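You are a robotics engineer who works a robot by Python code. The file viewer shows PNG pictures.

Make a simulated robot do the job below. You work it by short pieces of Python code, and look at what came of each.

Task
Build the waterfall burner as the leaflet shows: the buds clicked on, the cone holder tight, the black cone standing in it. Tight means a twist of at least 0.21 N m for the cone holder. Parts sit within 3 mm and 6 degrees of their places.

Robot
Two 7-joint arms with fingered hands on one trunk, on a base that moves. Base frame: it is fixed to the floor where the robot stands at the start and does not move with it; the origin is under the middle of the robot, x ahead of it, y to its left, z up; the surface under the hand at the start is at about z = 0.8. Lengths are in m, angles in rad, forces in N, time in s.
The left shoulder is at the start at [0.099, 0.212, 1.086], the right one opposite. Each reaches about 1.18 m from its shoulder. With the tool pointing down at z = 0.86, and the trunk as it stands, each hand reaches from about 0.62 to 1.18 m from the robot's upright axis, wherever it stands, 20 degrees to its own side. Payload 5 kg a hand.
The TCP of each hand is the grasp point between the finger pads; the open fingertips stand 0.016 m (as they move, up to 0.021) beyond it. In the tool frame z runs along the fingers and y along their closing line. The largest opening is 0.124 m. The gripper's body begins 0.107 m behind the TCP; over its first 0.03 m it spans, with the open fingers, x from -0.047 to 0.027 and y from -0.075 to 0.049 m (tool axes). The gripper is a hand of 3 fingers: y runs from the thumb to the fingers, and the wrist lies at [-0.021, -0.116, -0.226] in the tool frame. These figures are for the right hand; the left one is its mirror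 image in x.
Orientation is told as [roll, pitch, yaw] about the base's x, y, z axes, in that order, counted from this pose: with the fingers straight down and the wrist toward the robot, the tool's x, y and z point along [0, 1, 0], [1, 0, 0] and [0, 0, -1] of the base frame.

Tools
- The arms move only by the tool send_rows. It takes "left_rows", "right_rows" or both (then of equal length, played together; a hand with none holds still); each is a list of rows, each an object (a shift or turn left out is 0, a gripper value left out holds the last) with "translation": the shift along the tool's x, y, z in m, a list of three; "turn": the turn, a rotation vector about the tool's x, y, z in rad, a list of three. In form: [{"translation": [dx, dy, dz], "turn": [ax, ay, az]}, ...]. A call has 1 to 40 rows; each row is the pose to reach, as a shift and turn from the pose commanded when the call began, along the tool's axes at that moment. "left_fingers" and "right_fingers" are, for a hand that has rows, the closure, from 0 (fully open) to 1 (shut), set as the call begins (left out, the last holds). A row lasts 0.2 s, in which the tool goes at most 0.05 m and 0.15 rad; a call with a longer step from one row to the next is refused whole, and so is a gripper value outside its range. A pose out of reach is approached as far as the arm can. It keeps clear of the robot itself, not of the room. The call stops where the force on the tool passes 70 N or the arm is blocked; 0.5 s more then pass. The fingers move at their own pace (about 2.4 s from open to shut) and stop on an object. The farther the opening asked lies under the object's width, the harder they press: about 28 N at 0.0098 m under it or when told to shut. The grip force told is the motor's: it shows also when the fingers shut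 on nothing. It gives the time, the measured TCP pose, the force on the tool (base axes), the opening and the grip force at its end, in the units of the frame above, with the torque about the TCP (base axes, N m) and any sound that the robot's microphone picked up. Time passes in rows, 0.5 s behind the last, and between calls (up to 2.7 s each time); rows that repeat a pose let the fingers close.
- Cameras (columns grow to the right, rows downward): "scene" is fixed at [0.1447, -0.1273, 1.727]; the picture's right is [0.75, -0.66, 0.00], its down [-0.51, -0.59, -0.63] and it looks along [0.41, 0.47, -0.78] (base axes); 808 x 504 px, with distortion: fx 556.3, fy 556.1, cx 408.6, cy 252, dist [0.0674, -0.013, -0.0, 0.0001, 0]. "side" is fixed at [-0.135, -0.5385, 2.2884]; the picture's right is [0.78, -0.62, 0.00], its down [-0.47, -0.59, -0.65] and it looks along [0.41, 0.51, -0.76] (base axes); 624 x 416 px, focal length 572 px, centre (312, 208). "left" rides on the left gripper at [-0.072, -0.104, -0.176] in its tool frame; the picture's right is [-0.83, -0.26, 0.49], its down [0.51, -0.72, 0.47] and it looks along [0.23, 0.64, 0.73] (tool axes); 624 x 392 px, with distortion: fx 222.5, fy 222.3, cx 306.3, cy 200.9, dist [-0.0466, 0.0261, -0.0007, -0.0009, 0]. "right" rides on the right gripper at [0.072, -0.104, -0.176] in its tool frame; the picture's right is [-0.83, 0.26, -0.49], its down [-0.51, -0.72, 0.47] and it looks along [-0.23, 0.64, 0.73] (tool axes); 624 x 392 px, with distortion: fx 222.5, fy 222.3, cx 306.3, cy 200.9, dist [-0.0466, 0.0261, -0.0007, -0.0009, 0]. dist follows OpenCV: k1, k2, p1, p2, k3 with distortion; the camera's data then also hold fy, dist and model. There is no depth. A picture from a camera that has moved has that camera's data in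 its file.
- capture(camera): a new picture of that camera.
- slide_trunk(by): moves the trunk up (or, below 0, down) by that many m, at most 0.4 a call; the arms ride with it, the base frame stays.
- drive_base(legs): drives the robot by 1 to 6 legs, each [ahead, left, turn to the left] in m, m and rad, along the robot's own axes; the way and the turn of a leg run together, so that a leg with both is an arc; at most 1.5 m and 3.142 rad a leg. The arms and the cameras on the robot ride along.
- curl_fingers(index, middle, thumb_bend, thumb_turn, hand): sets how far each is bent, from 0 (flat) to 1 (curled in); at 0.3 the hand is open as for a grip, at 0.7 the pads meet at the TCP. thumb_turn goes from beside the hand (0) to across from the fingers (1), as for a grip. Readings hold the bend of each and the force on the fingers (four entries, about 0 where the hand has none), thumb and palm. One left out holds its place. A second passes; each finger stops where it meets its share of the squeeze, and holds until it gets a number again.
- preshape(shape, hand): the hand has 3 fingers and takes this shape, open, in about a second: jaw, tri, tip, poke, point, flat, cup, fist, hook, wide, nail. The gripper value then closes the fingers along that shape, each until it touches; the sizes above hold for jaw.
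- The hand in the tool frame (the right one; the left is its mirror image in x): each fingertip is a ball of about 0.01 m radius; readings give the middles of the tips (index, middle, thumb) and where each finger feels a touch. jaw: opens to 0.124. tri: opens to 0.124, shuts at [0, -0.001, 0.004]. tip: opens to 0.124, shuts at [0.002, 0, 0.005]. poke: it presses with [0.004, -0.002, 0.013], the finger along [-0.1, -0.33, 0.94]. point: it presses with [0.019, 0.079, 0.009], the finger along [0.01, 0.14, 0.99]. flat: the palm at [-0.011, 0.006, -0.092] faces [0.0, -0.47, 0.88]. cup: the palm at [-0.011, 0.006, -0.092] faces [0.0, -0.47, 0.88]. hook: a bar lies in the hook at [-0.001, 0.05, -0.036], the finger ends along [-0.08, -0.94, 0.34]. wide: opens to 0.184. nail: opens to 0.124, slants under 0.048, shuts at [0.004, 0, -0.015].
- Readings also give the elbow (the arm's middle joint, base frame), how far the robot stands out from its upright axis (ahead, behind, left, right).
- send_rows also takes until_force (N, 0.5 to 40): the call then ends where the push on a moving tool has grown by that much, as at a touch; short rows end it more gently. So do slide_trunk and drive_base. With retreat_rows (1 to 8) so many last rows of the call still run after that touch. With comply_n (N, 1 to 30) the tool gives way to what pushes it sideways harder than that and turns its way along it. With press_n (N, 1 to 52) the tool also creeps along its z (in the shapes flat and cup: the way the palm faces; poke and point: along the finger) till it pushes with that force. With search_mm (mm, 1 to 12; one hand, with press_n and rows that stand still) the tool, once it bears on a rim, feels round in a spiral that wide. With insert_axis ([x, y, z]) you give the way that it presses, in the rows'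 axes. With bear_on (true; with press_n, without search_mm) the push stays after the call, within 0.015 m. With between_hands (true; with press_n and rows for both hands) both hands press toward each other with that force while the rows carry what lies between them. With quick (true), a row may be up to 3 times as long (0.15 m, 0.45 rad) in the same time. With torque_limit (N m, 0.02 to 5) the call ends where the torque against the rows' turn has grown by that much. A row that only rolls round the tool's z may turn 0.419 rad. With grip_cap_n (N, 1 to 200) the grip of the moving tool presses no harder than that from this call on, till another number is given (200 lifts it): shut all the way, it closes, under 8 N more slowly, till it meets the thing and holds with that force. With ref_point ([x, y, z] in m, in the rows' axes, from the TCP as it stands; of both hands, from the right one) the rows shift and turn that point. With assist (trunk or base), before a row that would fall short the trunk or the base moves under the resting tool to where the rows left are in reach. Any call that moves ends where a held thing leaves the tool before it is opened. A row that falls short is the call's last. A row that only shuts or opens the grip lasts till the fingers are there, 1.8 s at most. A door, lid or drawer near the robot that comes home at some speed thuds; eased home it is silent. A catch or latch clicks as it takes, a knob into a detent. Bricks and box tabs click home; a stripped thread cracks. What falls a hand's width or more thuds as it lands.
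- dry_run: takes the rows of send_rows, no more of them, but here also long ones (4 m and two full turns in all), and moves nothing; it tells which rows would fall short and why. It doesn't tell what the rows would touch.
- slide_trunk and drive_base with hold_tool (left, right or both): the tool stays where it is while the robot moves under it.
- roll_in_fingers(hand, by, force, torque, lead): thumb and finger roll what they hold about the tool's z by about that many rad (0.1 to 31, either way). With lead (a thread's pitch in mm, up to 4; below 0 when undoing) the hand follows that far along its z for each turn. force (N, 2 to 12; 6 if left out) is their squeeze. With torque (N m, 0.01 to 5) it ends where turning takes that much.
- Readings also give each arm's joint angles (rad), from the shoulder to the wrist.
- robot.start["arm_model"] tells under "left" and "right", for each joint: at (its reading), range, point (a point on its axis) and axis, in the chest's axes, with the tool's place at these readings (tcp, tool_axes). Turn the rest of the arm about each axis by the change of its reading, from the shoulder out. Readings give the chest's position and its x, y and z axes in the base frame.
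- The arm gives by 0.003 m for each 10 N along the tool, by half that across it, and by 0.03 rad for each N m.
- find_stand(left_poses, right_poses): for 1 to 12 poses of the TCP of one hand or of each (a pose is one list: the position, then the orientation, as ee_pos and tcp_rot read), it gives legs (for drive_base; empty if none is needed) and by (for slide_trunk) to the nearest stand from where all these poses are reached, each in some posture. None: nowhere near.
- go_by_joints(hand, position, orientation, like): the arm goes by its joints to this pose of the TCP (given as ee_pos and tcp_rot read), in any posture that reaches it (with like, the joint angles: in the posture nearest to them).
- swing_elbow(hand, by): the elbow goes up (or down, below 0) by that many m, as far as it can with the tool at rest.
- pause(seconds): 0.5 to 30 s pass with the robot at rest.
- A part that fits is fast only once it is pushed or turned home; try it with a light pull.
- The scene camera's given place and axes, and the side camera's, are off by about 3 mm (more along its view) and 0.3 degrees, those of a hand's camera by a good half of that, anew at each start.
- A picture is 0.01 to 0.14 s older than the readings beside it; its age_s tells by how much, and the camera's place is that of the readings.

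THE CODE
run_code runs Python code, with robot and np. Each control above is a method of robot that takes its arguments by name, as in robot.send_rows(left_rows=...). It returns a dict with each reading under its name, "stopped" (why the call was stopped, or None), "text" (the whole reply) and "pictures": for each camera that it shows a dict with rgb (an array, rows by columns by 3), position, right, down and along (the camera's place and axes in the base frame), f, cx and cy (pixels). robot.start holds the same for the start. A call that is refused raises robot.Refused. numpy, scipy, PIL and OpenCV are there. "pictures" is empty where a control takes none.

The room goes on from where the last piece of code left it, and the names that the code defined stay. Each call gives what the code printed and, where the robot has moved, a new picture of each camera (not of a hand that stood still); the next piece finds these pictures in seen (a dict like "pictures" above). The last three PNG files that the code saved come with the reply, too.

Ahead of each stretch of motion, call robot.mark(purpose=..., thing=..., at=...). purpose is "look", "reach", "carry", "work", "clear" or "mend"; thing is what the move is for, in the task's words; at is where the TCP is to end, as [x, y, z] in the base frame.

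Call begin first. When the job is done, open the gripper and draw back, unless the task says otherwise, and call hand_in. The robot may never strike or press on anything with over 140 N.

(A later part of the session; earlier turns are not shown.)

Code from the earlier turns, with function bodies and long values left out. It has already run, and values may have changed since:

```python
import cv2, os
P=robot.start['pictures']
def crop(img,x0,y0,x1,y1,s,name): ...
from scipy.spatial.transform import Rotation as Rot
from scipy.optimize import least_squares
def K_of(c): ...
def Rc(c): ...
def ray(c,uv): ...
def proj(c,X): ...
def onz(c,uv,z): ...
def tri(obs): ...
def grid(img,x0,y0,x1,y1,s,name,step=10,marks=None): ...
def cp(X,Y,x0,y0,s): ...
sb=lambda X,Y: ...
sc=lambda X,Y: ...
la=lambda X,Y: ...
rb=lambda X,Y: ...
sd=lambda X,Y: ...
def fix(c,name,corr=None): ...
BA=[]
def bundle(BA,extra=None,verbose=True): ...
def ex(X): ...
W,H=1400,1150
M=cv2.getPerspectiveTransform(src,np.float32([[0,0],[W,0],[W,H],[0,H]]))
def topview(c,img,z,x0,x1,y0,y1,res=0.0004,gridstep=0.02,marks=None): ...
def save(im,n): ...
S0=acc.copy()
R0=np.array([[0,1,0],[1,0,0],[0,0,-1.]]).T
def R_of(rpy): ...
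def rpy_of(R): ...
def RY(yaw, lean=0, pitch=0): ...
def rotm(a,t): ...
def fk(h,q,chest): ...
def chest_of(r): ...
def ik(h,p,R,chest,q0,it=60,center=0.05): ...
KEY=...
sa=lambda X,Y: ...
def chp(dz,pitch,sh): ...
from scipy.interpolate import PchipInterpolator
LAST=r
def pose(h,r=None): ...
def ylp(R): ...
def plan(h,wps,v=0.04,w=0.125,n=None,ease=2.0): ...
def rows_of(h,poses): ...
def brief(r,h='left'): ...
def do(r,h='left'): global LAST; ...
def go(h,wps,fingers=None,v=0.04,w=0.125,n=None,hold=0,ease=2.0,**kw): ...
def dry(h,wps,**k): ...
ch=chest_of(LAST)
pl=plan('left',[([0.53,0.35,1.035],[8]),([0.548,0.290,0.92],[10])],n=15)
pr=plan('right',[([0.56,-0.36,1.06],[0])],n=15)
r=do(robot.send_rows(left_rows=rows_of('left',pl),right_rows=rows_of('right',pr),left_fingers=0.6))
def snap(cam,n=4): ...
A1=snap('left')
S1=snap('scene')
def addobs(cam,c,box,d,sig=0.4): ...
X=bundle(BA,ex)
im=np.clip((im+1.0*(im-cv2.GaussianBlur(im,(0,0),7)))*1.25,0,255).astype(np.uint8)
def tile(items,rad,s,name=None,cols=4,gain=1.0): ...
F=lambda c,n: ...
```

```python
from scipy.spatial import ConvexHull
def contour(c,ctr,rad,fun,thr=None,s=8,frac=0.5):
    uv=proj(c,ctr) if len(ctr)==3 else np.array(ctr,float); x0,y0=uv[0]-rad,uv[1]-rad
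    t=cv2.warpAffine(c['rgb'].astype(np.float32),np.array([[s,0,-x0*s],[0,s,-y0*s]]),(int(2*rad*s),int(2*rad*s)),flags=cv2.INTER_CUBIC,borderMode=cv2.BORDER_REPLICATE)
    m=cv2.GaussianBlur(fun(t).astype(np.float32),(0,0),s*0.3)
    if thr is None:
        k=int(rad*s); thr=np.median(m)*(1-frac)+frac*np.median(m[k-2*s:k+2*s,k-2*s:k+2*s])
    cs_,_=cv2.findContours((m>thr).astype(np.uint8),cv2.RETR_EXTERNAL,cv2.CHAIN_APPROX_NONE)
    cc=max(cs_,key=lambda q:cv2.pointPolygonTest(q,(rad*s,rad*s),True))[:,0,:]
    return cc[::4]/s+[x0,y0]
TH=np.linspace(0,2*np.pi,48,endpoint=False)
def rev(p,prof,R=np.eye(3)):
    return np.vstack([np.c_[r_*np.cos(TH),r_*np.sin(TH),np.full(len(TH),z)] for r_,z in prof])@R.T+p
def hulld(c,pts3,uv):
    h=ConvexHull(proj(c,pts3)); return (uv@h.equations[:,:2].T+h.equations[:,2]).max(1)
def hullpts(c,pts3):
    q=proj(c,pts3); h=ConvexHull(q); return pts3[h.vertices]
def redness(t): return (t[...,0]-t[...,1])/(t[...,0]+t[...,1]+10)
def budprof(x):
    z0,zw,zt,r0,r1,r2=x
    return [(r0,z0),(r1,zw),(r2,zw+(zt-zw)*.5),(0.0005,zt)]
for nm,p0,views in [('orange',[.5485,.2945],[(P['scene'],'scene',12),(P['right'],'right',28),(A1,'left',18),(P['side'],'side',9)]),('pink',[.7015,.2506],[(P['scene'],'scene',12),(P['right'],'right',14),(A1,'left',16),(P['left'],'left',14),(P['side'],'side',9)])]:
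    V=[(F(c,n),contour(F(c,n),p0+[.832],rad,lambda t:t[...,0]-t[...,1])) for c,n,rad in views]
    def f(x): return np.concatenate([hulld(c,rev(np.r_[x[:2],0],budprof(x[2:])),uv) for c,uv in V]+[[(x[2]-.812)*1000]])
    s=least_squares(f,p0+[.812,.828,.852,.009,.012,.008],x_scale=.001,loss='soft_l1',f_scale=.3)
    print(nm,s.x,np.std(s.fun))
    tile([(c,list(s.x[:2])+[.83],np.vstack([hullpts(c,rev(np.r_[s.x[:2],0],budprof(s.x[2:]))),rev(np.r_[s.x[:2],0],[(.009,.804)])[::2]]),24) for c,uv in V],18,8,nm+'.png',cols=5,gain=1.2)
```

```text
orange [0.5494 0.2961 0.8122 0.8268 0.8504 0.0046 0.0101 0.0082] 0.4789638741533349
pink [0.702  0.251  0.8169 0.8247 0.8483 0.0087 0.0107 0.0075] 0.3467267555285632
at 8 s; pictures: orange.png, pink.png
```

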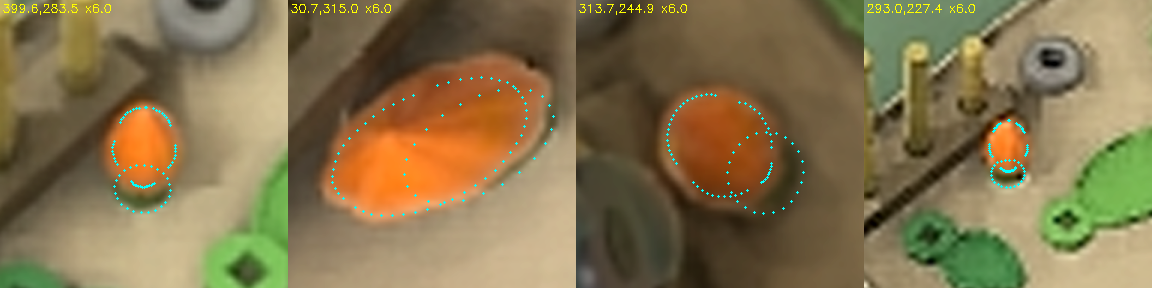

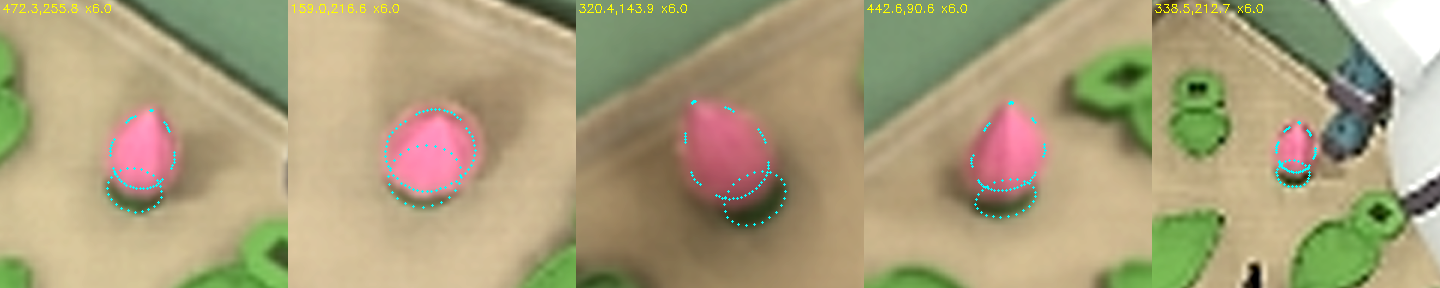

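```python
cs=F(P['scene'],'scene');cd=F(P['side'],'side');cl=F(P['left'],'left');cr=F(P['right'],'right');a1=F(A1,'left')
q=lambda X_,Y_:cp(X_,Y_,200,130,4)
print(tri([(cs,sb(94,395)[1]),(cl,la(901,924)[1]),(a1,q(488,920))]))
print(tri([(cs,sb(135,428)[1]),(cl,la(972,880)[1]),(a1,q(585,898))]))
print(tri([(cs,sb(298,285)[1]),(cr,rb(226,552)[1]),(a1,q(497,513))]))
print(tri([(cl,la(661,735)[1]),(cr,rb(88,533)[1])]))
def T(h='left',r=None):
    return pose(h,r)
def tipsW(h='left',r=None):
    r=r or LAST; p,R=pose(h,r); return np.array(r[h+'_fingertips'])@R.T+p
tw=tipsW()
def sph(c,ctr,rad):
    v=ctr-c['position'];v/=np.linalg.norm(v);a=np.cross(v,[0,0,1.]);a/=np.linalg.norm(a);b=np.cross(v,a)
    return ctr+rad*(np.outer(np.cos(TH),a)+np.outer(np.sin(TH),b))
s1=F(S1,'scene')
tile([(a1,tw.mean(0),np.vstack([sph(a1,t,.01) for t in tw]),60),(s1,tw.mean(0),np.vstack([sph(s1,t,.01) for t in tw]),35)],60,5.5,'a.png',gain=1.4);
```

```text
(array([0.4581, 0.3389, 0.8186]), [array([-0.71, -0.49]), array([-0.18, -0.29]), array([ 1.31, -0.3 ])])
(array([0.461 , 0.3106, 0.8187]), [array([-0.31,  0.2 ]), array([0.78, 0.22]), array([-0.56, -1.41])])
(array([0.5737, 0.3199, 0.8183]), [array([0.54, 0.34]), array([1.79, 0.3 ]), array([-1.81,  0.81])])
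(array([0.5702, 0.3492, 0.8209]), [array([0.51, 0.18]), array([ 0.23, -0.86])])
at 8 s; pictures: a.png
```

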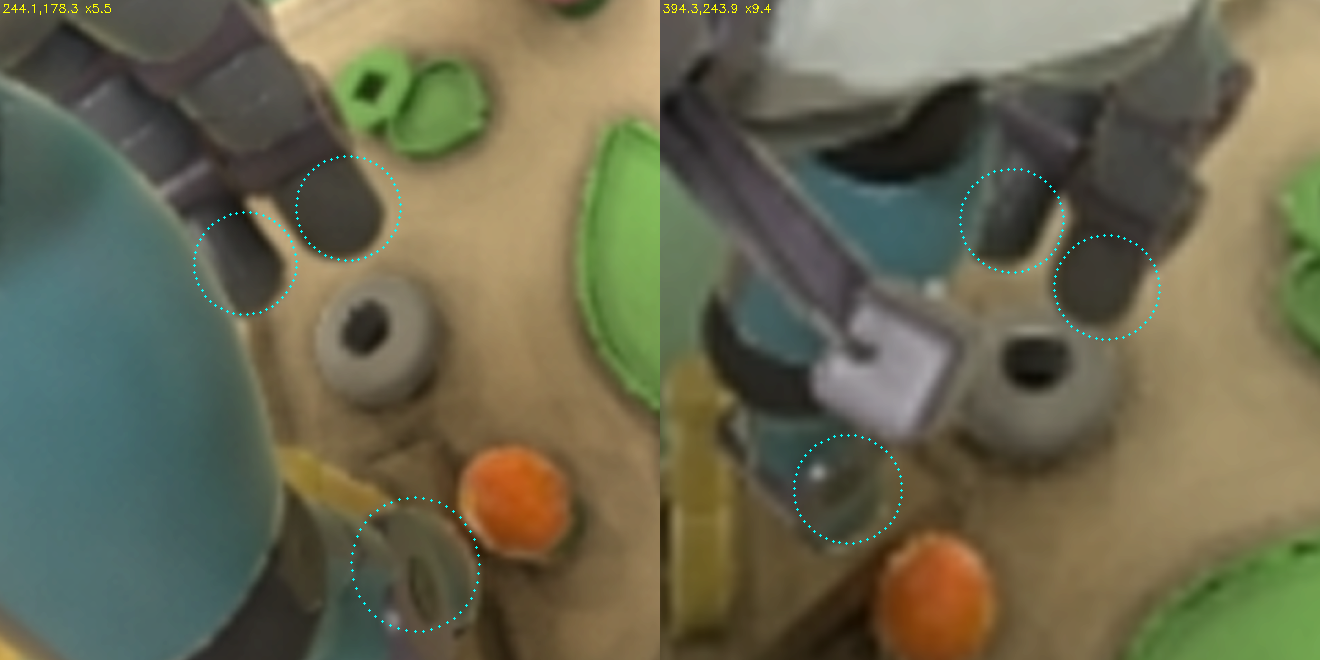

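```python
r=go('left',[([0.5483,0.2915,0.832],[10])],fingers=0.66,v=0.025,hold=1)
B0=snap('left'); rB0=r
assert r['stopped'] is None and np.linalg.norm(r['left_force'])<3
Z={'translation':[0,0,0],'turn':[0,0,0]}
def grip(h='left',val=1.0,cap=20,n=1,**kw):
    a={h+'_rows':[Z]*n,h+'_fingers':val}
    if cap: a['grip_cap_n']=cap
    return do(robot.send_rows(**a,**kw),h)
r=grip(cap=20,n=2)
B1=snap('left'); SB1=snap('scene'); rB1=r
bud=np.array([.5493,.2957,0]); prof=[(.009,.804),(.009,.812),(.0118,.825),(.009,.838),(.0005,.851)]
tile([(F(c,n),[.5493,.2957,.828],hullpts(F(c,n),rev(bud,prof)),rr) for c,n,rr in [(B0,'left',45),(B1,'left',45),(SB1,'scene',25)]],45,5,'a.png',gain=1.5);
```

```text
t 9.3 stopped: None | left [0.5494 0.2921 0.8335] [10.2  -0.23  0.17] F [0.0, -0.8, -0.5] T [0.01, -0.01, 0.02] w 0.0419 g 0.1
   tips [[-0.0084, 0.0313, 0.0049], [0.0153, 0.0297, 0.0053], [0.0002, -0.0322, 0.0036]] ff [0.1, 0.1, 0.1, 0.0, 0.0, 0.0] bend [0.56, 0.57, 0.56, 1.0] q [0.215, 0.628, -0.213, 2.171, 0.227, -1.386, 0.67] elb [0.0482, 0.4857, 0.9494]
   >> left joints allow a turn about the tool's z of: [4.189, -1.92]
t 11.2 stopped: None | left [0.5489 0.2909 0.8338] [10.2  -0.23  0.06] F [-0.4, -0.5, 2.2] T [0.0, 0.0, -0.02] w 0.0102 g 14.5
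   tips [[-0.0093, 0.0093, 0.0052], [0.0161, 0.0159, 0.0055], [-0.0004, -0.0193, 0.0041]] ff [5.1, 2.9, 0.0, 0.1, 8.0, 0.0] bend [0.7, 0.66, 0.65, 1.0] q [0.215, 0.628, -0.213, 2.173, 0.227, -1.386, 0.67] elb [0.0482, 0.4857, 0.9494]
   >> left_mean force: [-0.06, -0.17, 0.34]
   >> left_touch: [[-0.0028, 0.0044, 0.0071], [0.0105, 0.0091, 0.0075], [0.002, -0.0111, 0.0059]]
   >> right_mean force: [-0.24, -0.09, 0.06]
   >> left joints allow a turn about the tool's z of: [4.189, -1.92]
at 11 s; pictures: scene, left, side, a.png
```

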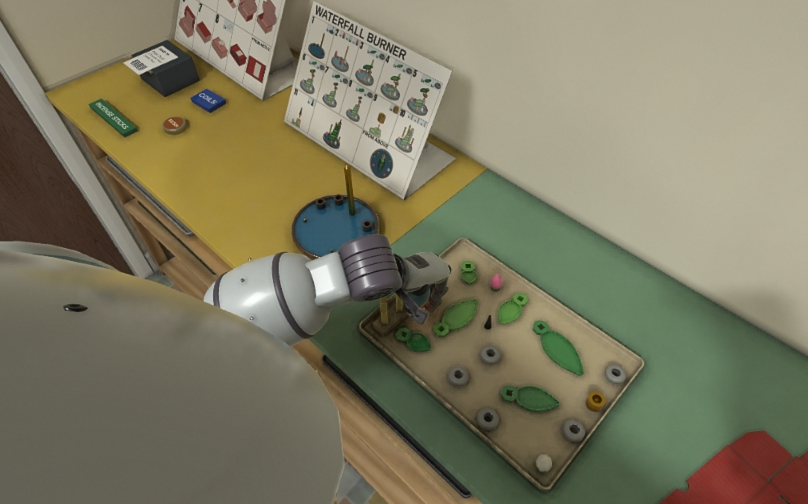

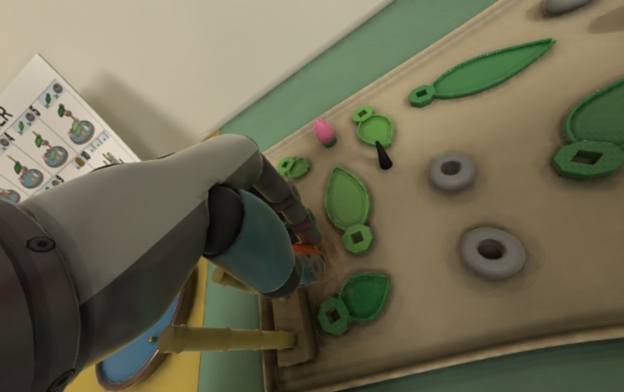

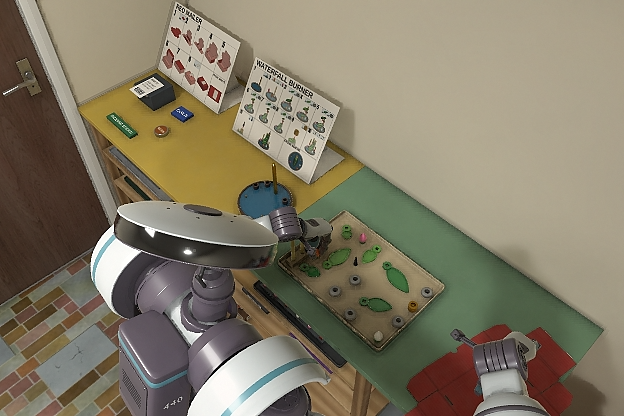

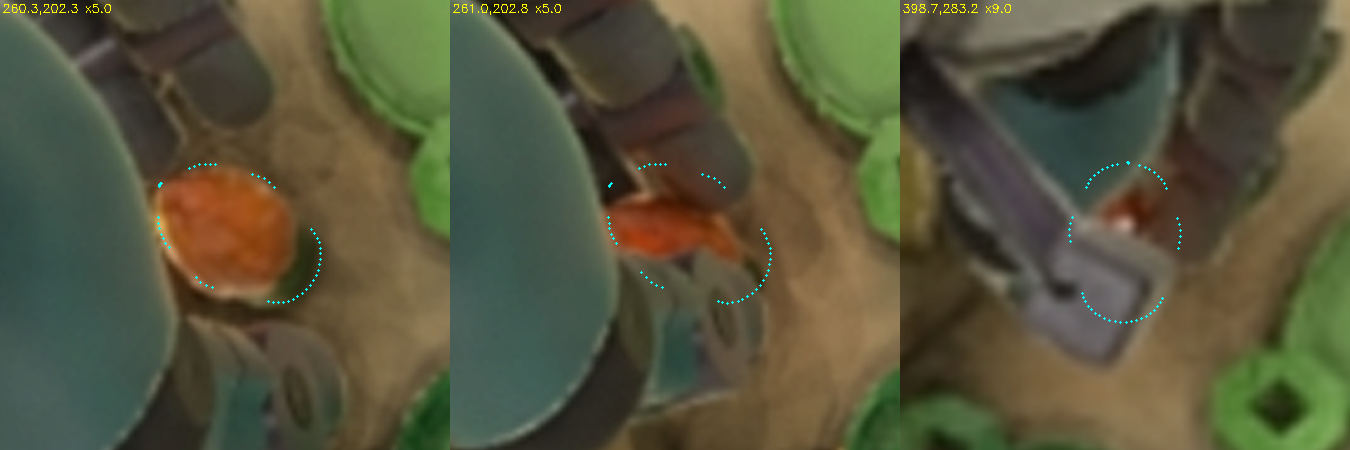

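```python
for c,rr in [(P['left'],robot.start),(B0,rB0),(B1,rB1)]:
    p,R=pose('left',rr); print(c['position'],R.T@(c['position']-p),Rot.from_matrix(Rc(c)@R).as_rotvec(), fk('left',rr['left_joint angles'],chest_of(rr))[0]-p)
print(rB1['left_ee_pos'],rB1['left_tcp_rot'],B1['position'].tolist(),B1['right'].tolist())
print(rB1['text'])
# image shift between B0 and B1 on the static tray
g=lambda c:cv2.cvtColor(c['rgb'],cv2.COLOR_RGB2GRAY).astype(np.float32)[90:330,340:600]
print(cv2.phaseCorrelate(g(B0),g(B1),cv2.createHanningWindow((260,240),cv2.CV_32F)), proj(B1,X['P2'])-proj(B0,X['P2']))
```

```text
[0.3649 0.5135 1.2499] [-0.0724 -0.1045 -0.1746] [0.5526 0.8547 2.515 ] [ 0.001   0.0009 -0.0017]
[0.4589 0.2012 1.0098] [-0.0727 -0.1057 -0.1763] [0.5544 0.8534 2.5166] [-0.0004 -0.0003  0.0007]
[0.4587 0.2014 1.0102] [-0.0714 -0.1048 -0.1766] [0.5549 0.8544 2.5158] [0.0004 0.001  0.0019]
[0.5489, 0.2909, 0.8338] [0.004, 0.001, 0.178] [0.4587, 0.2014, 1.0102] [-0.111, -0.8615, -0.4955]
t: 11.2
left_ee_pos: [0.5489, 0.2909, 0.8338]
left_tcp_rot: [0.004, 0.001, 0.178]
left_force: [-0.4, -0.5, 2.2]
left_mean force: [-0.06, -0.17, 0.34]
left_torque: [0.0, 0.0, -0.02]
left_grip_width: 0.0102
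left_grasp_force: 14.5
left_shape: jaw
left_bend: [0.7, 0.66, 0.65, 1.0]
left_finger forces: [5.1, 2.9, 0.0, 0.1, 8.0, 0.0]
left_fingertips: [[-0.0093, 0.0093, 0.0052], [0.0161, 0.0159, 0.0055], [-0.0004, -0.0193, 0.0041]]
left_touch: [[-0.0028, 0.0044, 0.0071], [0.0105, 0.0091, 0.0075], [0.002, -0.0111, 0.0059]]
left_joint angles: [0.215, 0.628, -0.213, 2.173, 0.227, -1.386, 0.67]
left_elbow: [0.0482, 0.4857, 0.9494]
right_ee_pos: [0.5589, -0.3599, 1.0621]
right_tcp_rot: [0.0, 0.0, 0.0]
right_force: [-0.5, -1.2, -1.0]
right_mean force: [-0.24, -0.09, 0.06]
right_torque: [0.03, 0.0, -0.04]
right_grip_width: 0.1236
right_grasp_force: 0.1
right_shape: jaw
right_bend: [0.3, 0.3, 0.3, 0.97]
right_finger forces: [0.1, 0.0, 0.0, 0.0, 0.0, 0.0]
right_fingertips: [[0.0088, 0.0714, 0.0038], [-0.0158, 0.072, 0.0048], [0.001, -0.0717, 0.0022]]
right_joint angles: [1.422, 1.454, -1.276, 2.292, 0.937, -1.105, 0.972]
right_elbow: [0.1218, -0.6821, 1.3153]
left joints allow a turn about the tool's z of: [4.189, -1.92]
trunk travel left (down, up): [-0.525, 0.038]
robot x, y, heading: [0.001, 0.0023, -0.002]
stands out: [0.655, 0.26, 0.579, 0.766]
chest position: [0.0154, 0.0003, 1.3477]
chest axes: [[0.9649, 0.0, -0.2626], [0.0, 1.0, 0.0001], [0.2626, -0.0001, 0.9649]]
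((-0.3155217828599177, 0.8412260514572267), 0.9346194994891132) [0.5552 0.5265]
at 11 s; pictures: none, as the robot has not moved
```

```python
EST={}
def meas(h,r): return np.array(r[h+'_ee_pos']),R_of(r[h+'_tcp_rot'])
def pose(h,r=None):
    return meas(h,r) if r is not None else EST[h]
def blend(a,b,w):
    return a[0]*(1-w)+b[0]*w, a[1]@Rot.from_rotvec(w*Rot.from_matrix(a[1].T@b[1]).as_rotvec()).as_matrix()
EST['left']=blend(meas('left',rB0),meas('left',rB1),.5); EST['right']=meas('right',LAST)
def brief(r,h='left'):
    p,R=meas(h,r)
    print('t',r['t'],'stopped:',r['stopped'],'|',h,p,ylp(R).round(2),'F',r[h+'_force'],'T',r[h+'_torque'],'w',r[h+'_grip_width'],'g',r[h+'_grasp_force'])
    print('   tips',r[h+'_fingertips'],'ff',r[h+'_finger forces'],'bend',r[h+'_bend'],'q',r[h+'_joint angles'],'elb',r[h+'_elbow'])
    std=set(robot.start.keys()); oth='right' if h=='left' else 'left'
    for line in r['text'].split('\n'):
        k=line.split(':')[0]
        if k not in std and 'joints allow' not in k and not k.startswith(oth+'_'): print('   >>',line)
def do(r,h='left',pred=None):
    global LAST
    LAST=r
    m=meas(h,r)
    if pred is not None and np.linalg.norm(pred[0]-m[0])<0.0025 and r['stopped'] is None: EST[h]=blend(pred,m,.5)
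    else: EST[h]=m
    brief(r,h); return r
def go(h,wps,fingers=None,v=0.04,w=0.125,n=None,hold=0,ease=2.0,**kw):
    ps=plan(h,wps,v,w,n,ease); ps+= [ps[-1]]*hold
    a={h+'_rows':rows_of(h,ps)}
    if fingers is not None: a[h+'_fingers']=fingers
    return do(robot.send_rows(**a,**kw),h,ps[-1])
def grip(h='left',val=1.0,cap=20,n=1,**kw):
    a={h+'_rows':[Z]*n,h+'_fingers':val}
    if cap: a['grip_cap_n']=cap
    return do(robot.send_rows(**a,**kw),h,EST[h])
def tipsW(h='left',r=None):
    p,R=pose(h,r); return np.array((r or LAST)[h+'_fingertips'])@R.T+p
off=np.array([.0055,-.0005,.0295])
tgt=np.r_[X['pinO'][:2],.831]-RY(-28)@off
print(tgt)
robot.mark(purpose='carry',thing='orange bud',at=(tgt-[0,0,.018]).round(4).tolist())
p=EST['left'][0]
r=go('left',[([p[0],p[1],.90],[10]),([p[0]-.002,p[1]+.02,.965],[7]),([.515,.46,.955],[-18]),([tgt[0],tgt[1]-.002,.89],[-28]),(tgt,[-28])],v=0.035,hold=1)
C1=snap('left'); SC1=snap('scene',8); DC1=snap('side',8)
def budmodel(off,tilt=(0,0),Hh=.047):
    p,R=EST['left']; b=p+R@off
    return rev(b,[(.009,0),(.009,.008),(.0118,.021),(.009,.034),(.0005,Hh)],Rot.from_rotvec([tilt[0],tilt[1],0]).as_matrix())
tile([(F(c,n),tgt-[0,0,.015],np.vstack([hullpts(F(c,n),budmodel(off)),X['pinO'],X['pinW']]),rr) for c,n,rr in [(C1,'left',45),(SC1,'scene',22),(DC1,'side',16)]],45,5,'a.png',gain=1.5);
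```

```text
[0.4997 0.5273 0.8605]
t 14.7 stopped: None | left [0.4985 0.5297 0.8612] [-27.67  -0.11   0.  ] F [-0.3, 0.5, 2.5] T [-0.02, 0.01, 0.02] w 0.0044 g 17.0
   tips [[-0.0093, 0.0009, 0.003], [0.0154, 0.0138, 0.0048], [-0.0004, -0.0128, 0.0026]] ff [0.1, 7.3, 0.0, 0.1, 12.3, 0.0] bend [0.72, 0.67, 0.67, 1.0] q [-0.096, 0.895, 0.351, 1.897, 1.237, -1.096, -0.494] elb [-0.0351, 0.5916, 1.0595]
   >> left_touch: [-, [0.0122, 0.0092, 0.0074], [0.0006, -0.0069, 0.0055]]
at 15 s; pictures: scene, left, side, a.png
```

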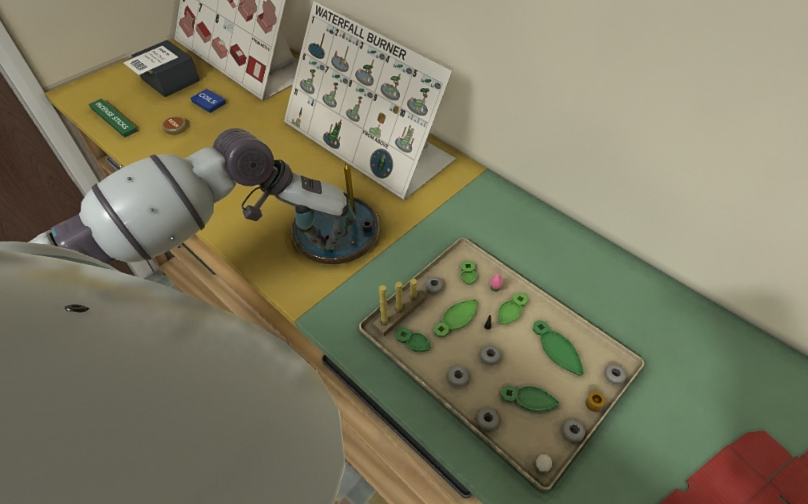

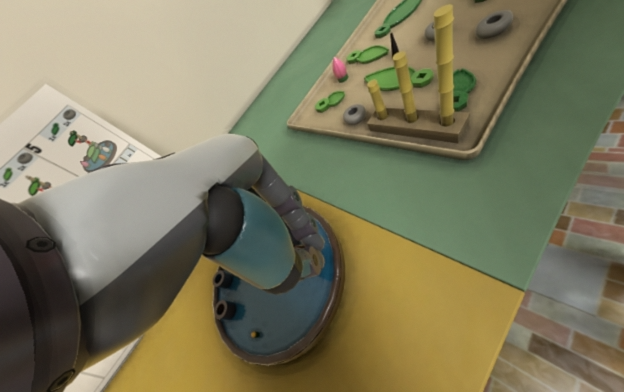

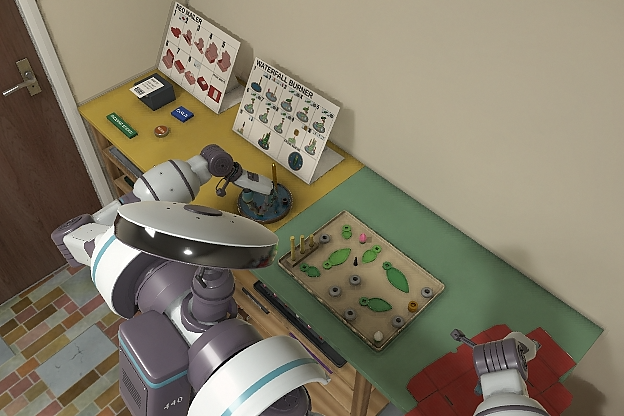

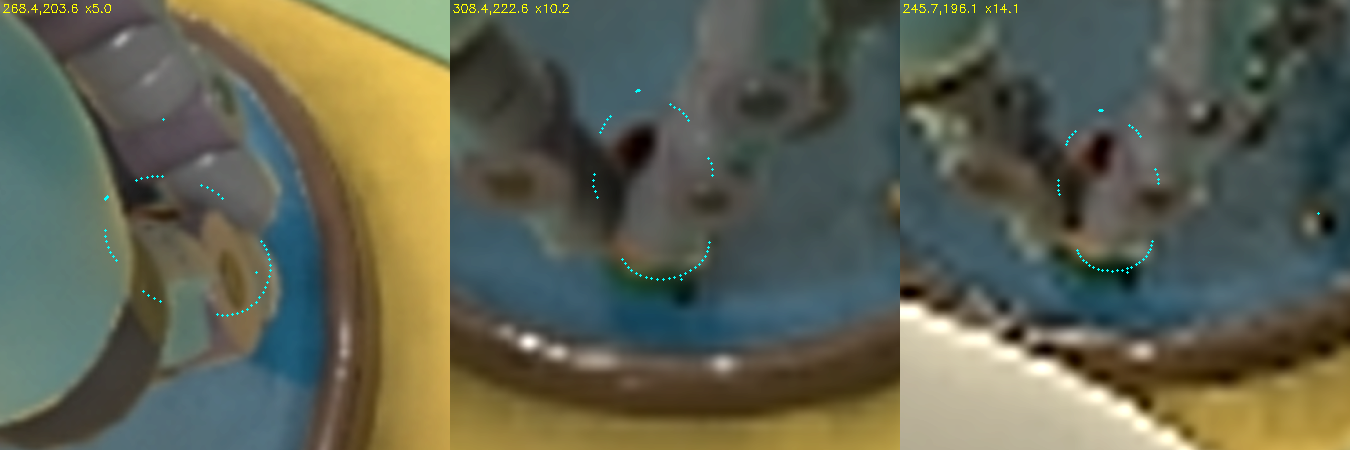

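```python
pin=X['pinO']
def gam(im,g=0.6): return (255*(im/255.)**g).astype(np.uint8)
im=tile([(F(SC1,'scene'),pin,None,16),(F(dict(P['scene'],rgb=S0.astype(np.uint8)),'scene'),pin,None,16),(F(DC1,'side'),pin,None,12),(F(P['side'],'side'),pin,None,12)],16,20,None,cols=2)
save(gam(im),'a.png')
im=tile([(F(C1,'left'),pin,None,60)],60,9,None,cols=2)
save(gam(im,.7),'b.png')
print(LAST['text'])
```

```text
t: 14.7
left_ee_pos: [0.4985, 0.5297, 0.8612]
left_tcp_rot: [0.002, 0.0, -0.483]
left_force: [-0.3, 0.5, 2.5]
left_torque: [-0.02, 0.01, 0.02]
left_grip_width: 0.0044
left_grasp_force: 17.0
left_shape: jaw
left_bend: [0.72, 0.67, 0.67, 1.0]
left_finger forces: [0.1, 7.3, 0.0, 0.1, 12.3, 0.0]
left_fingertips: [[-0.0093, 0.0009, 0.003], [0.0154, 0.0138, 0.0048], [-0.0004, -0.0128, 0.0026]]
left_touch: [-, [0.0122, 0.0092, 0.0074], [0.0006, -0.0069, 0.0055]]
left_joint angles: [-0.096, 0.895, 0.351, 1.897, 1.237, -1.096, -0.494]
left_elbow: [-0.0351, 0.5916, 1.0595]
right_ee_pos: [0.5589, -0.36, 1.0619]
right_tcp_rot: [0.0, 0.0, 0.0]
right_force: [-0.6, -0.5, -0.9]
right_torque: [-0.03, 0.01, -0.03]
right_grip_width: 0.1236
right_grasp_force: 0.0
right_shape: jaw
right_bend: [0.3, 0.3, 0.3, 0.97]
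right_finger forces: [0.0, 0.0, 0.0, 0.0, 0.0, 0.0]
right_fingertips: [[0.0088, 0.0714, 0.0038], [-0.0158, 0.072, 0.0048], [0.001, -0.0717, 0.0022]]
right_joint angles: [1.424, 1.456, -1.276, 2.292, 0.939, -1.105, 0.972]
right_elbow: [0.1218, -0.6821, 1.3153]
left joints allow a turn about the tool's z of: [2.967, -5.061]
trunk travel left (down, up): [-0.525, 0.038]
robot x, y, heading: [0.001, 0.0023, -0.002]
stands out: [0.655, 0.26, 0.703, 0.766]
chest position: [0.0156, 0.0002, 1.3474]
chest axes: [[0.9646, 0.0001, -0.2635], [0.0, 1.0, 0.0001], [0.2635, -0.0001, 0.9646]]
at 15 s; pictures: a.png, b.png
```

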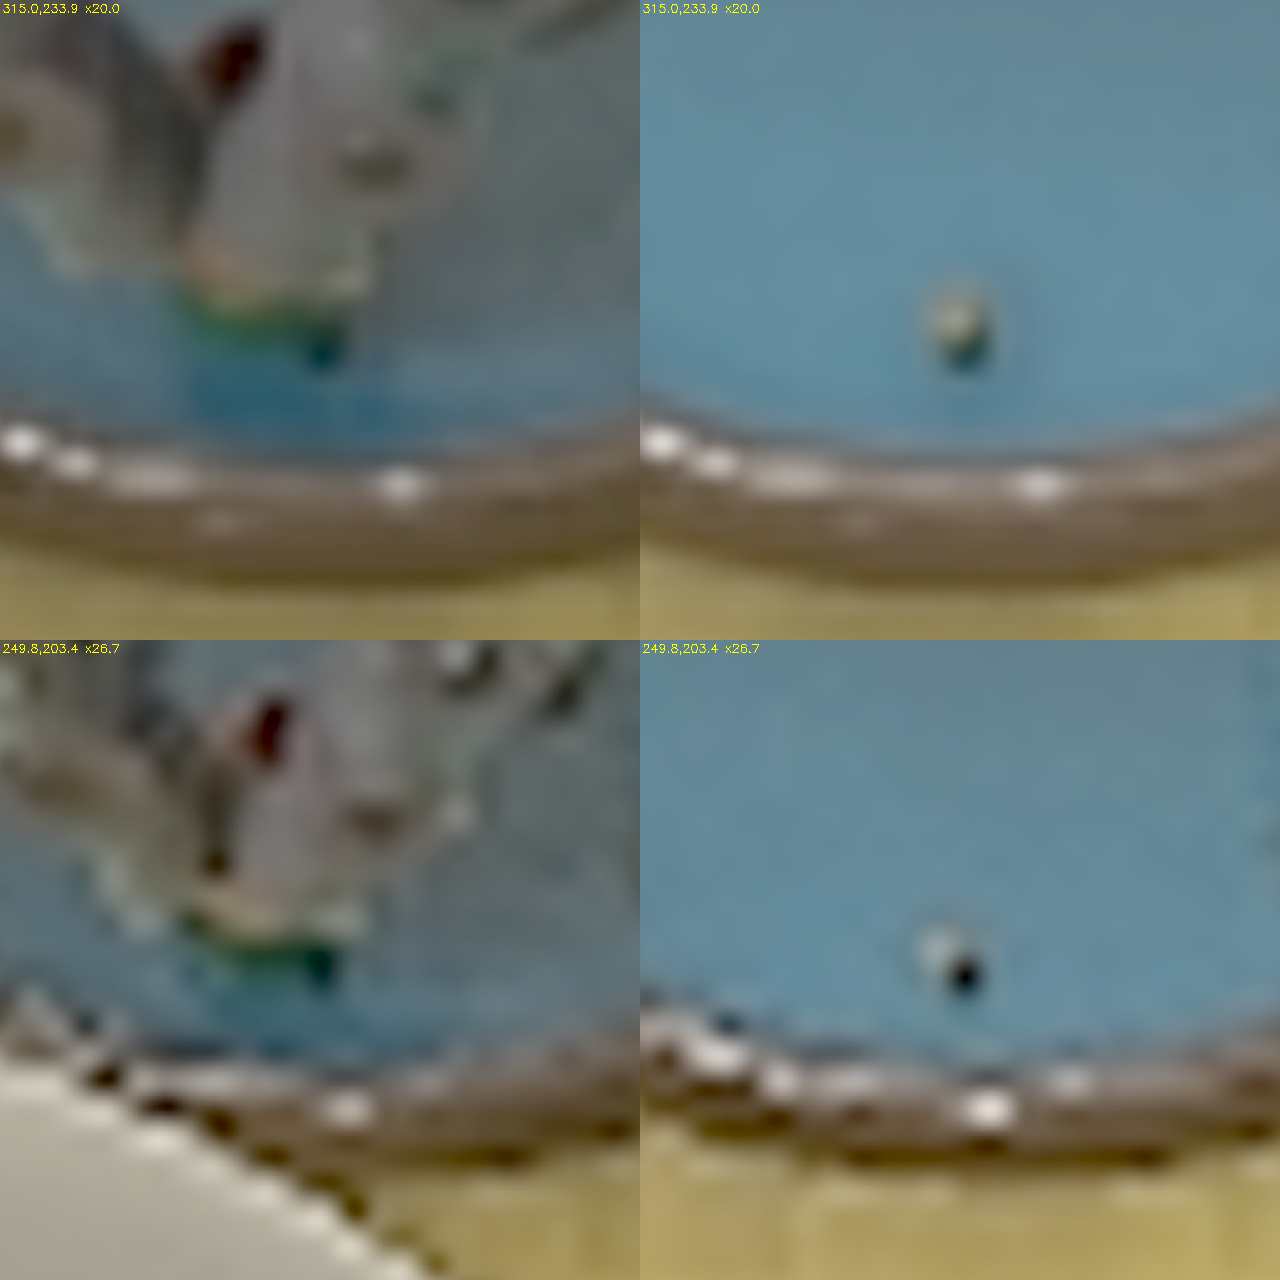

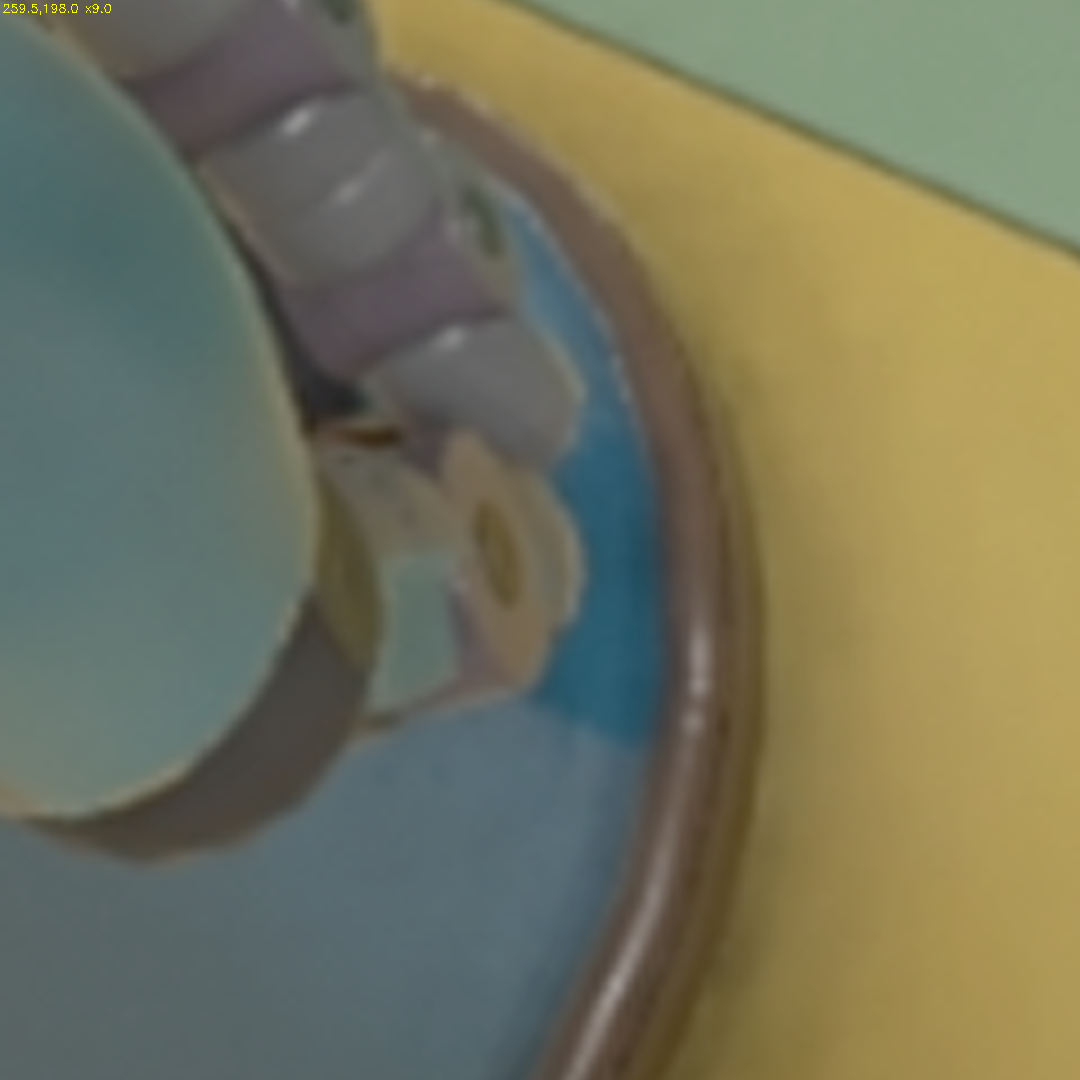

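```python
p,R=EST['left']; print(p)
tw=tipsW(); tch=np.array([t for t in LAST['left_touch'] if not isinstance(t,str) and t is not None])@R.T+p
print(LAST['left_touch'])
SC1=snap('scene',16)
c=F(SC1,'scene')
im=tile([(c,p-[0,0,.015],np.vstack([sph(c,t,.008) for t in tw]+[tch,[pin]]),26),(c,p-[0,0,.015],None,26)],26,13,None,cols=2)
save(gam(im,.55),'a.png')
c=F(C1,'left')
im=tile([(c,p-[0,0,.01],np.vstack([sph(c,t,.008) for t in tw]+[tch,[pin]]),45),(F(B1,'left'),proj(c,p-[0,0,.01]),None,45)],45,7.5,None,cols=2)
save(gam(im,.6),'b.png')
```

```text
[0.4985 0.5297 0.8612]
[None, [0.0122, 0.0092, 0.0074], [0.0006, -0.0069, 0.0055]]
at 15 s; pictures: a.png, b.png
```

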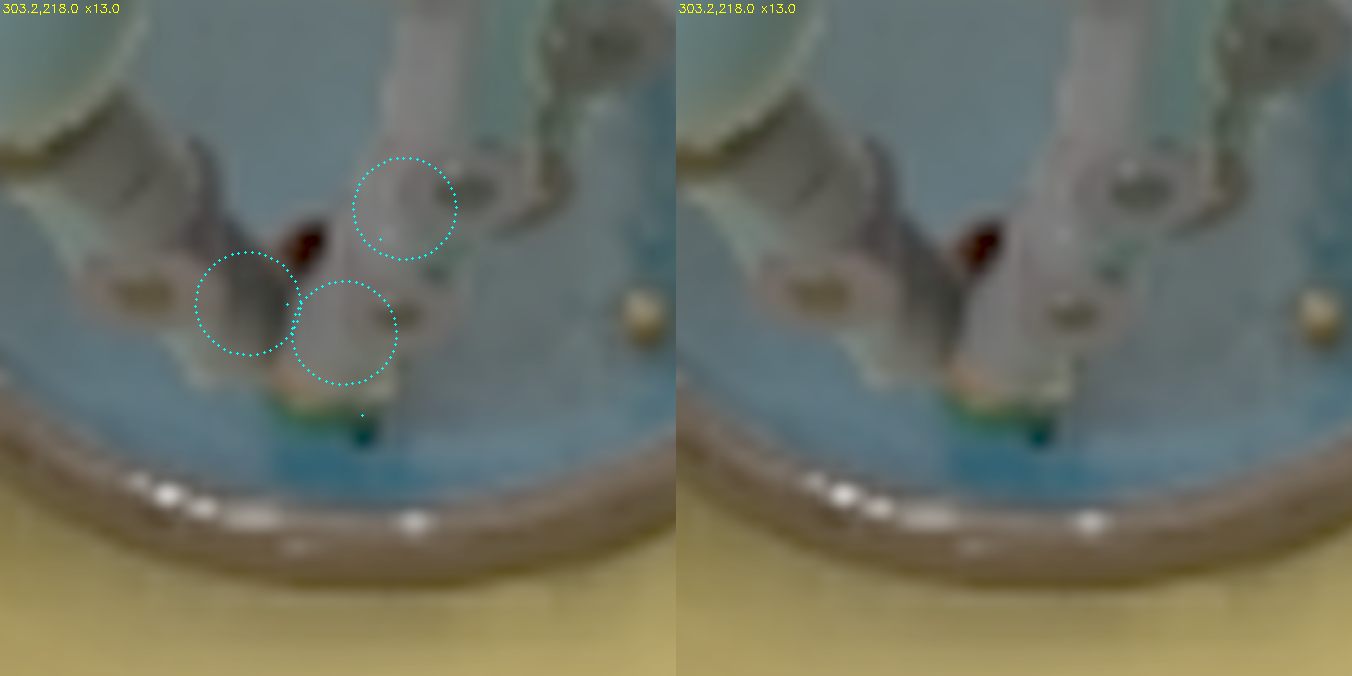

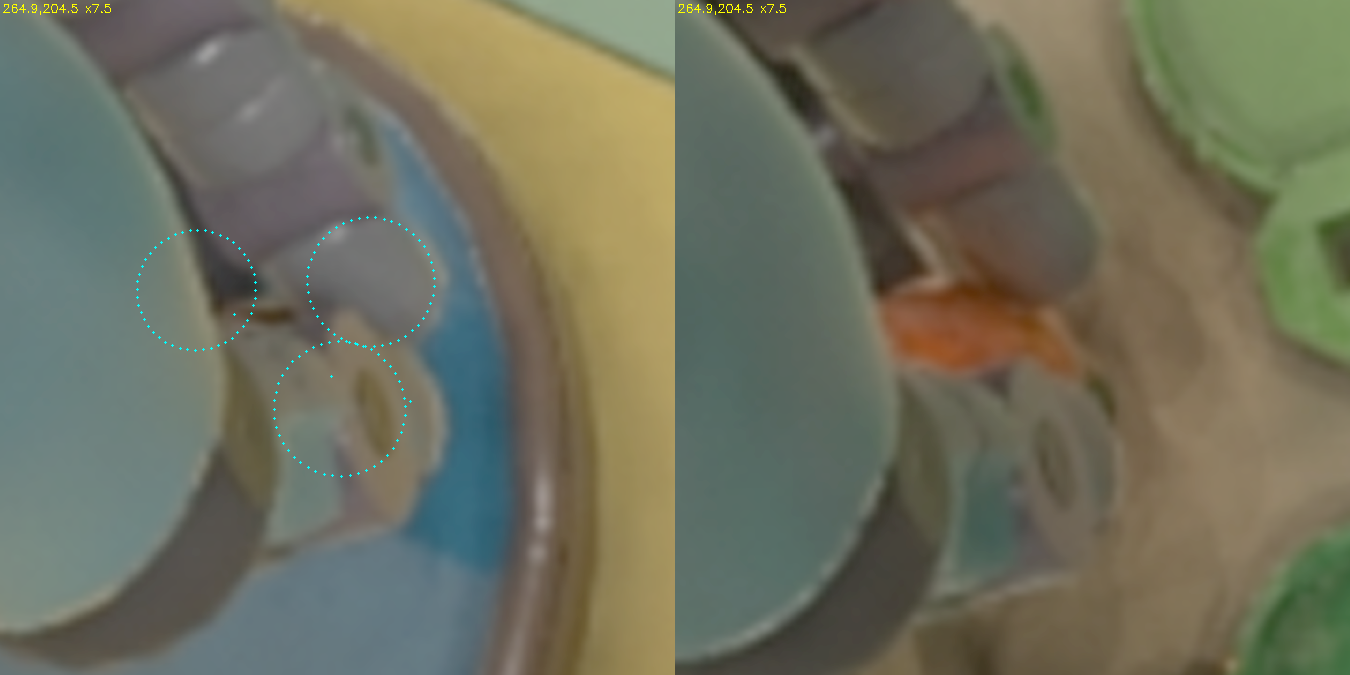

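```python
off=np.array([.0064,-.004,.0347])
o=[-28,0,-10]
tgt=np.r_[pin[:2],.8305]-RY(*o)@off
robot.mark(purpose='mend',thing='orange bud',at=tgt.round(4).tolist())
p=EST['left'][0]
r=go('left',[(p+[0,0,.003],[-28,0,-2]),(tgt,o)],n=4,ease=1,hold=2)
C1=snap('left'); SC1=snap('scene',12); DC1=snap('side',12)
c=F(SC1,'scene');c2=F(DC1,'side')
im=tile([(c,pin+[0,0,.012],np.vstack([hullpts(c,budmodel(off)),pin]),22),(c,pin+[0,0,.012],None,22),(c2,pin+[0,0,.012],None,16)],22,10,None,cols=3)
save(gam(im,.55),'a.png')
```

```text
t 16.4 stopped: None | left [0.4968 0.5254 0.8647] [-28.16   0.17  -9.97] F [-0.3, 0.4, -0.3] T [0.03, 0.02, 0.04] w 0.0 g 14.3
   tips [[-0.0083, 0.0, 0.0046], [0.016, 0.0141, 0.0059], [-0.0005, -0.0145, 0.0044]] ff [0.0, 6.8, 0.1, 0.1, 11.6, 0.0] bend [0.71, 0.67, 0.69, 1.0] q [-0.15, 0.798, 0.447, 1.895, 1.353, -1.009, -0.66] elb [-0.0664, 0.5661, 1.0335]
   >> left_mean force: [-0.12, -0.02, -0.18]
   >> left_touch: [-, [0.0131, 0.008, 0.0079], [-0.0002, -0.0069, 0.0061]]
at 16 s; pictures: scene, left, side, a.png
```

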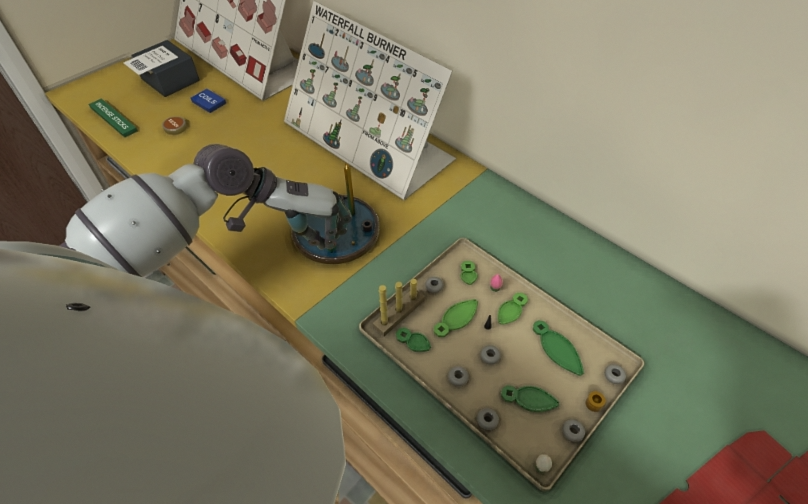

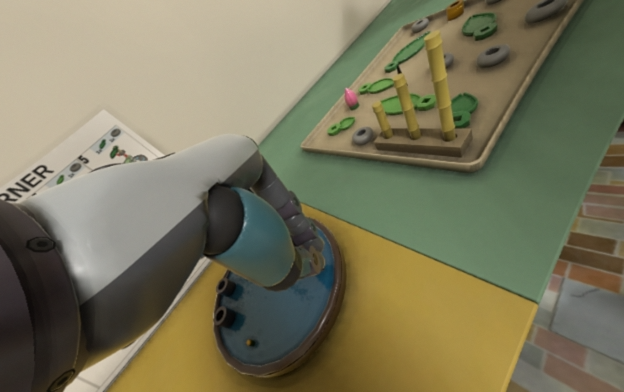

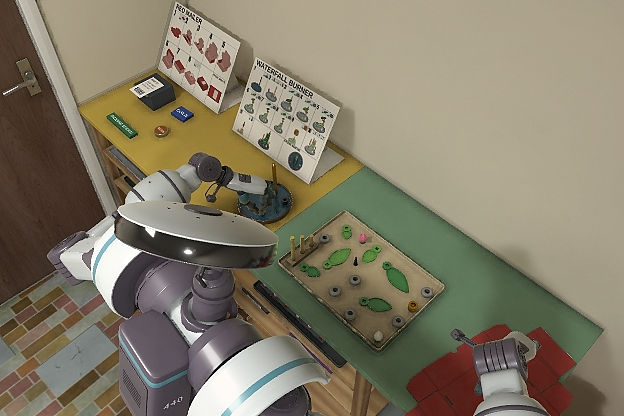

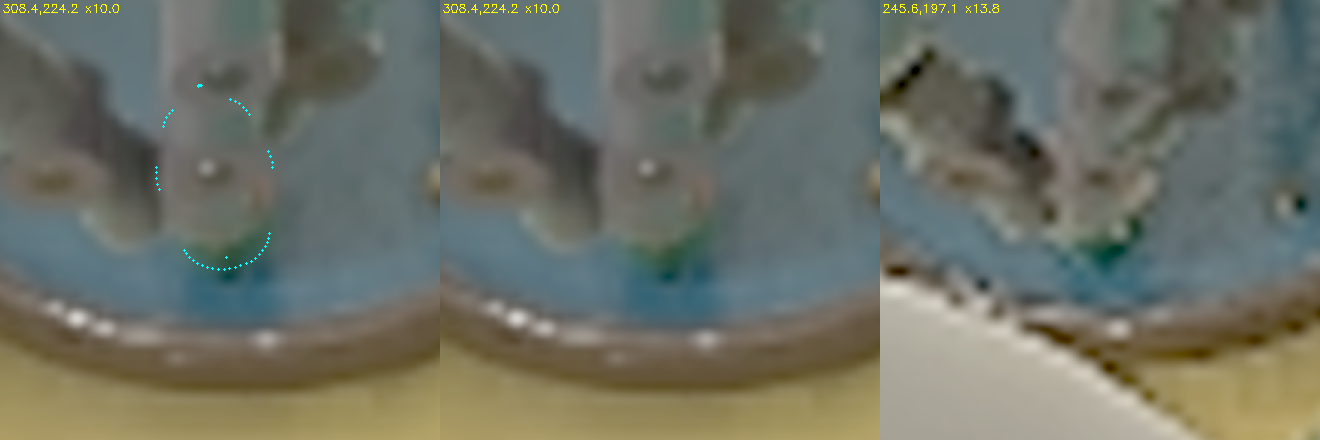

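```python
robot.mark(purpose='work',thing='orange bud',at=(tgt-[0,0,.016]).round(4).tolist())
def line(h,d,n,hold=0,fingers=None,**kw):
    p,R=EST[h]; d=np.array(d,float)
    ps=[(p+d*(i+1)/n,R) for i in range(n)]; ps+=[ps[-1]]*hold
    a={h+'_rows':rows_of(h,ps)}
    if fingers is not None: a[h+'_fingers']=fingers
    return do(robot.send_rows(**a,**kw),h,ps[-1])
z0=EST['left'][0][2]
r=line('left',[0,0,-.016],14,until_force=2.5)
print('down',z0-EST['left'][0][2])
def look_pin(pin,off=None):
    global C1,SC1,DC1
    C1=snap('left'); SC1=snap('scene',12); DC1=snap('side',12)
    c=F(SC1,'scene');c2=F(DC1,'side');c3=F(C1,'left')
    im=tile([(c,pin+[0,0,.012],None if off is None else np.vstack([hullpts(c,budmodel(off)),pin]),22),(c,pin+[0,0,.012],None,22),(c3,pin+[0,0,.012],None if off is None else np.vstack([hullpts(c3,budmodel(off)),pin]),45)],22,10,None,cols=3)
    save(gam(im,.6),'a.png')
look_pin(pin,off)
```

```text
t 17.9 stopped: stopped in row 5 (left hand): the force on the tool changed by as much as was asked; the commanded pose now lies on the row's line, as far along as the tool got | left [0.4957 0.5249 0.8627] [-28.16   0.17  -9.97] F [-0.6, 0.2, 0.4] T [-0.01, 0.05, -0.01] w 0.0 g 14.8
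   tips [[-0.0082, -0.0011, 0.004], [0.0165, 0.0122, 0.0062], [-0.0013, -0.0128, 0.0037]] ff [0.0, 9.1, 0.0, 0.0, 17.6, 0.1] bend [0.71, 0.67, 0.69, 1.0] q [-0.152, 0.796, 0.445, 1.895, 1.353, -1.007, -0.66] elb [-0.0666, 0.5636, 1.0325]
   >> left_touch: [-, [0.0132, 0.007, 0.0083], [-0.001, -0.0072, 0.0053]]
   >> stopped in row 5 (left hand): the force on the tool changed by as much as was asked; the commanded pose now lies on the row's line, as far along as the tool got
down 0.0023337108700957065
at 18 s; pictures: scene, side, a.png
```

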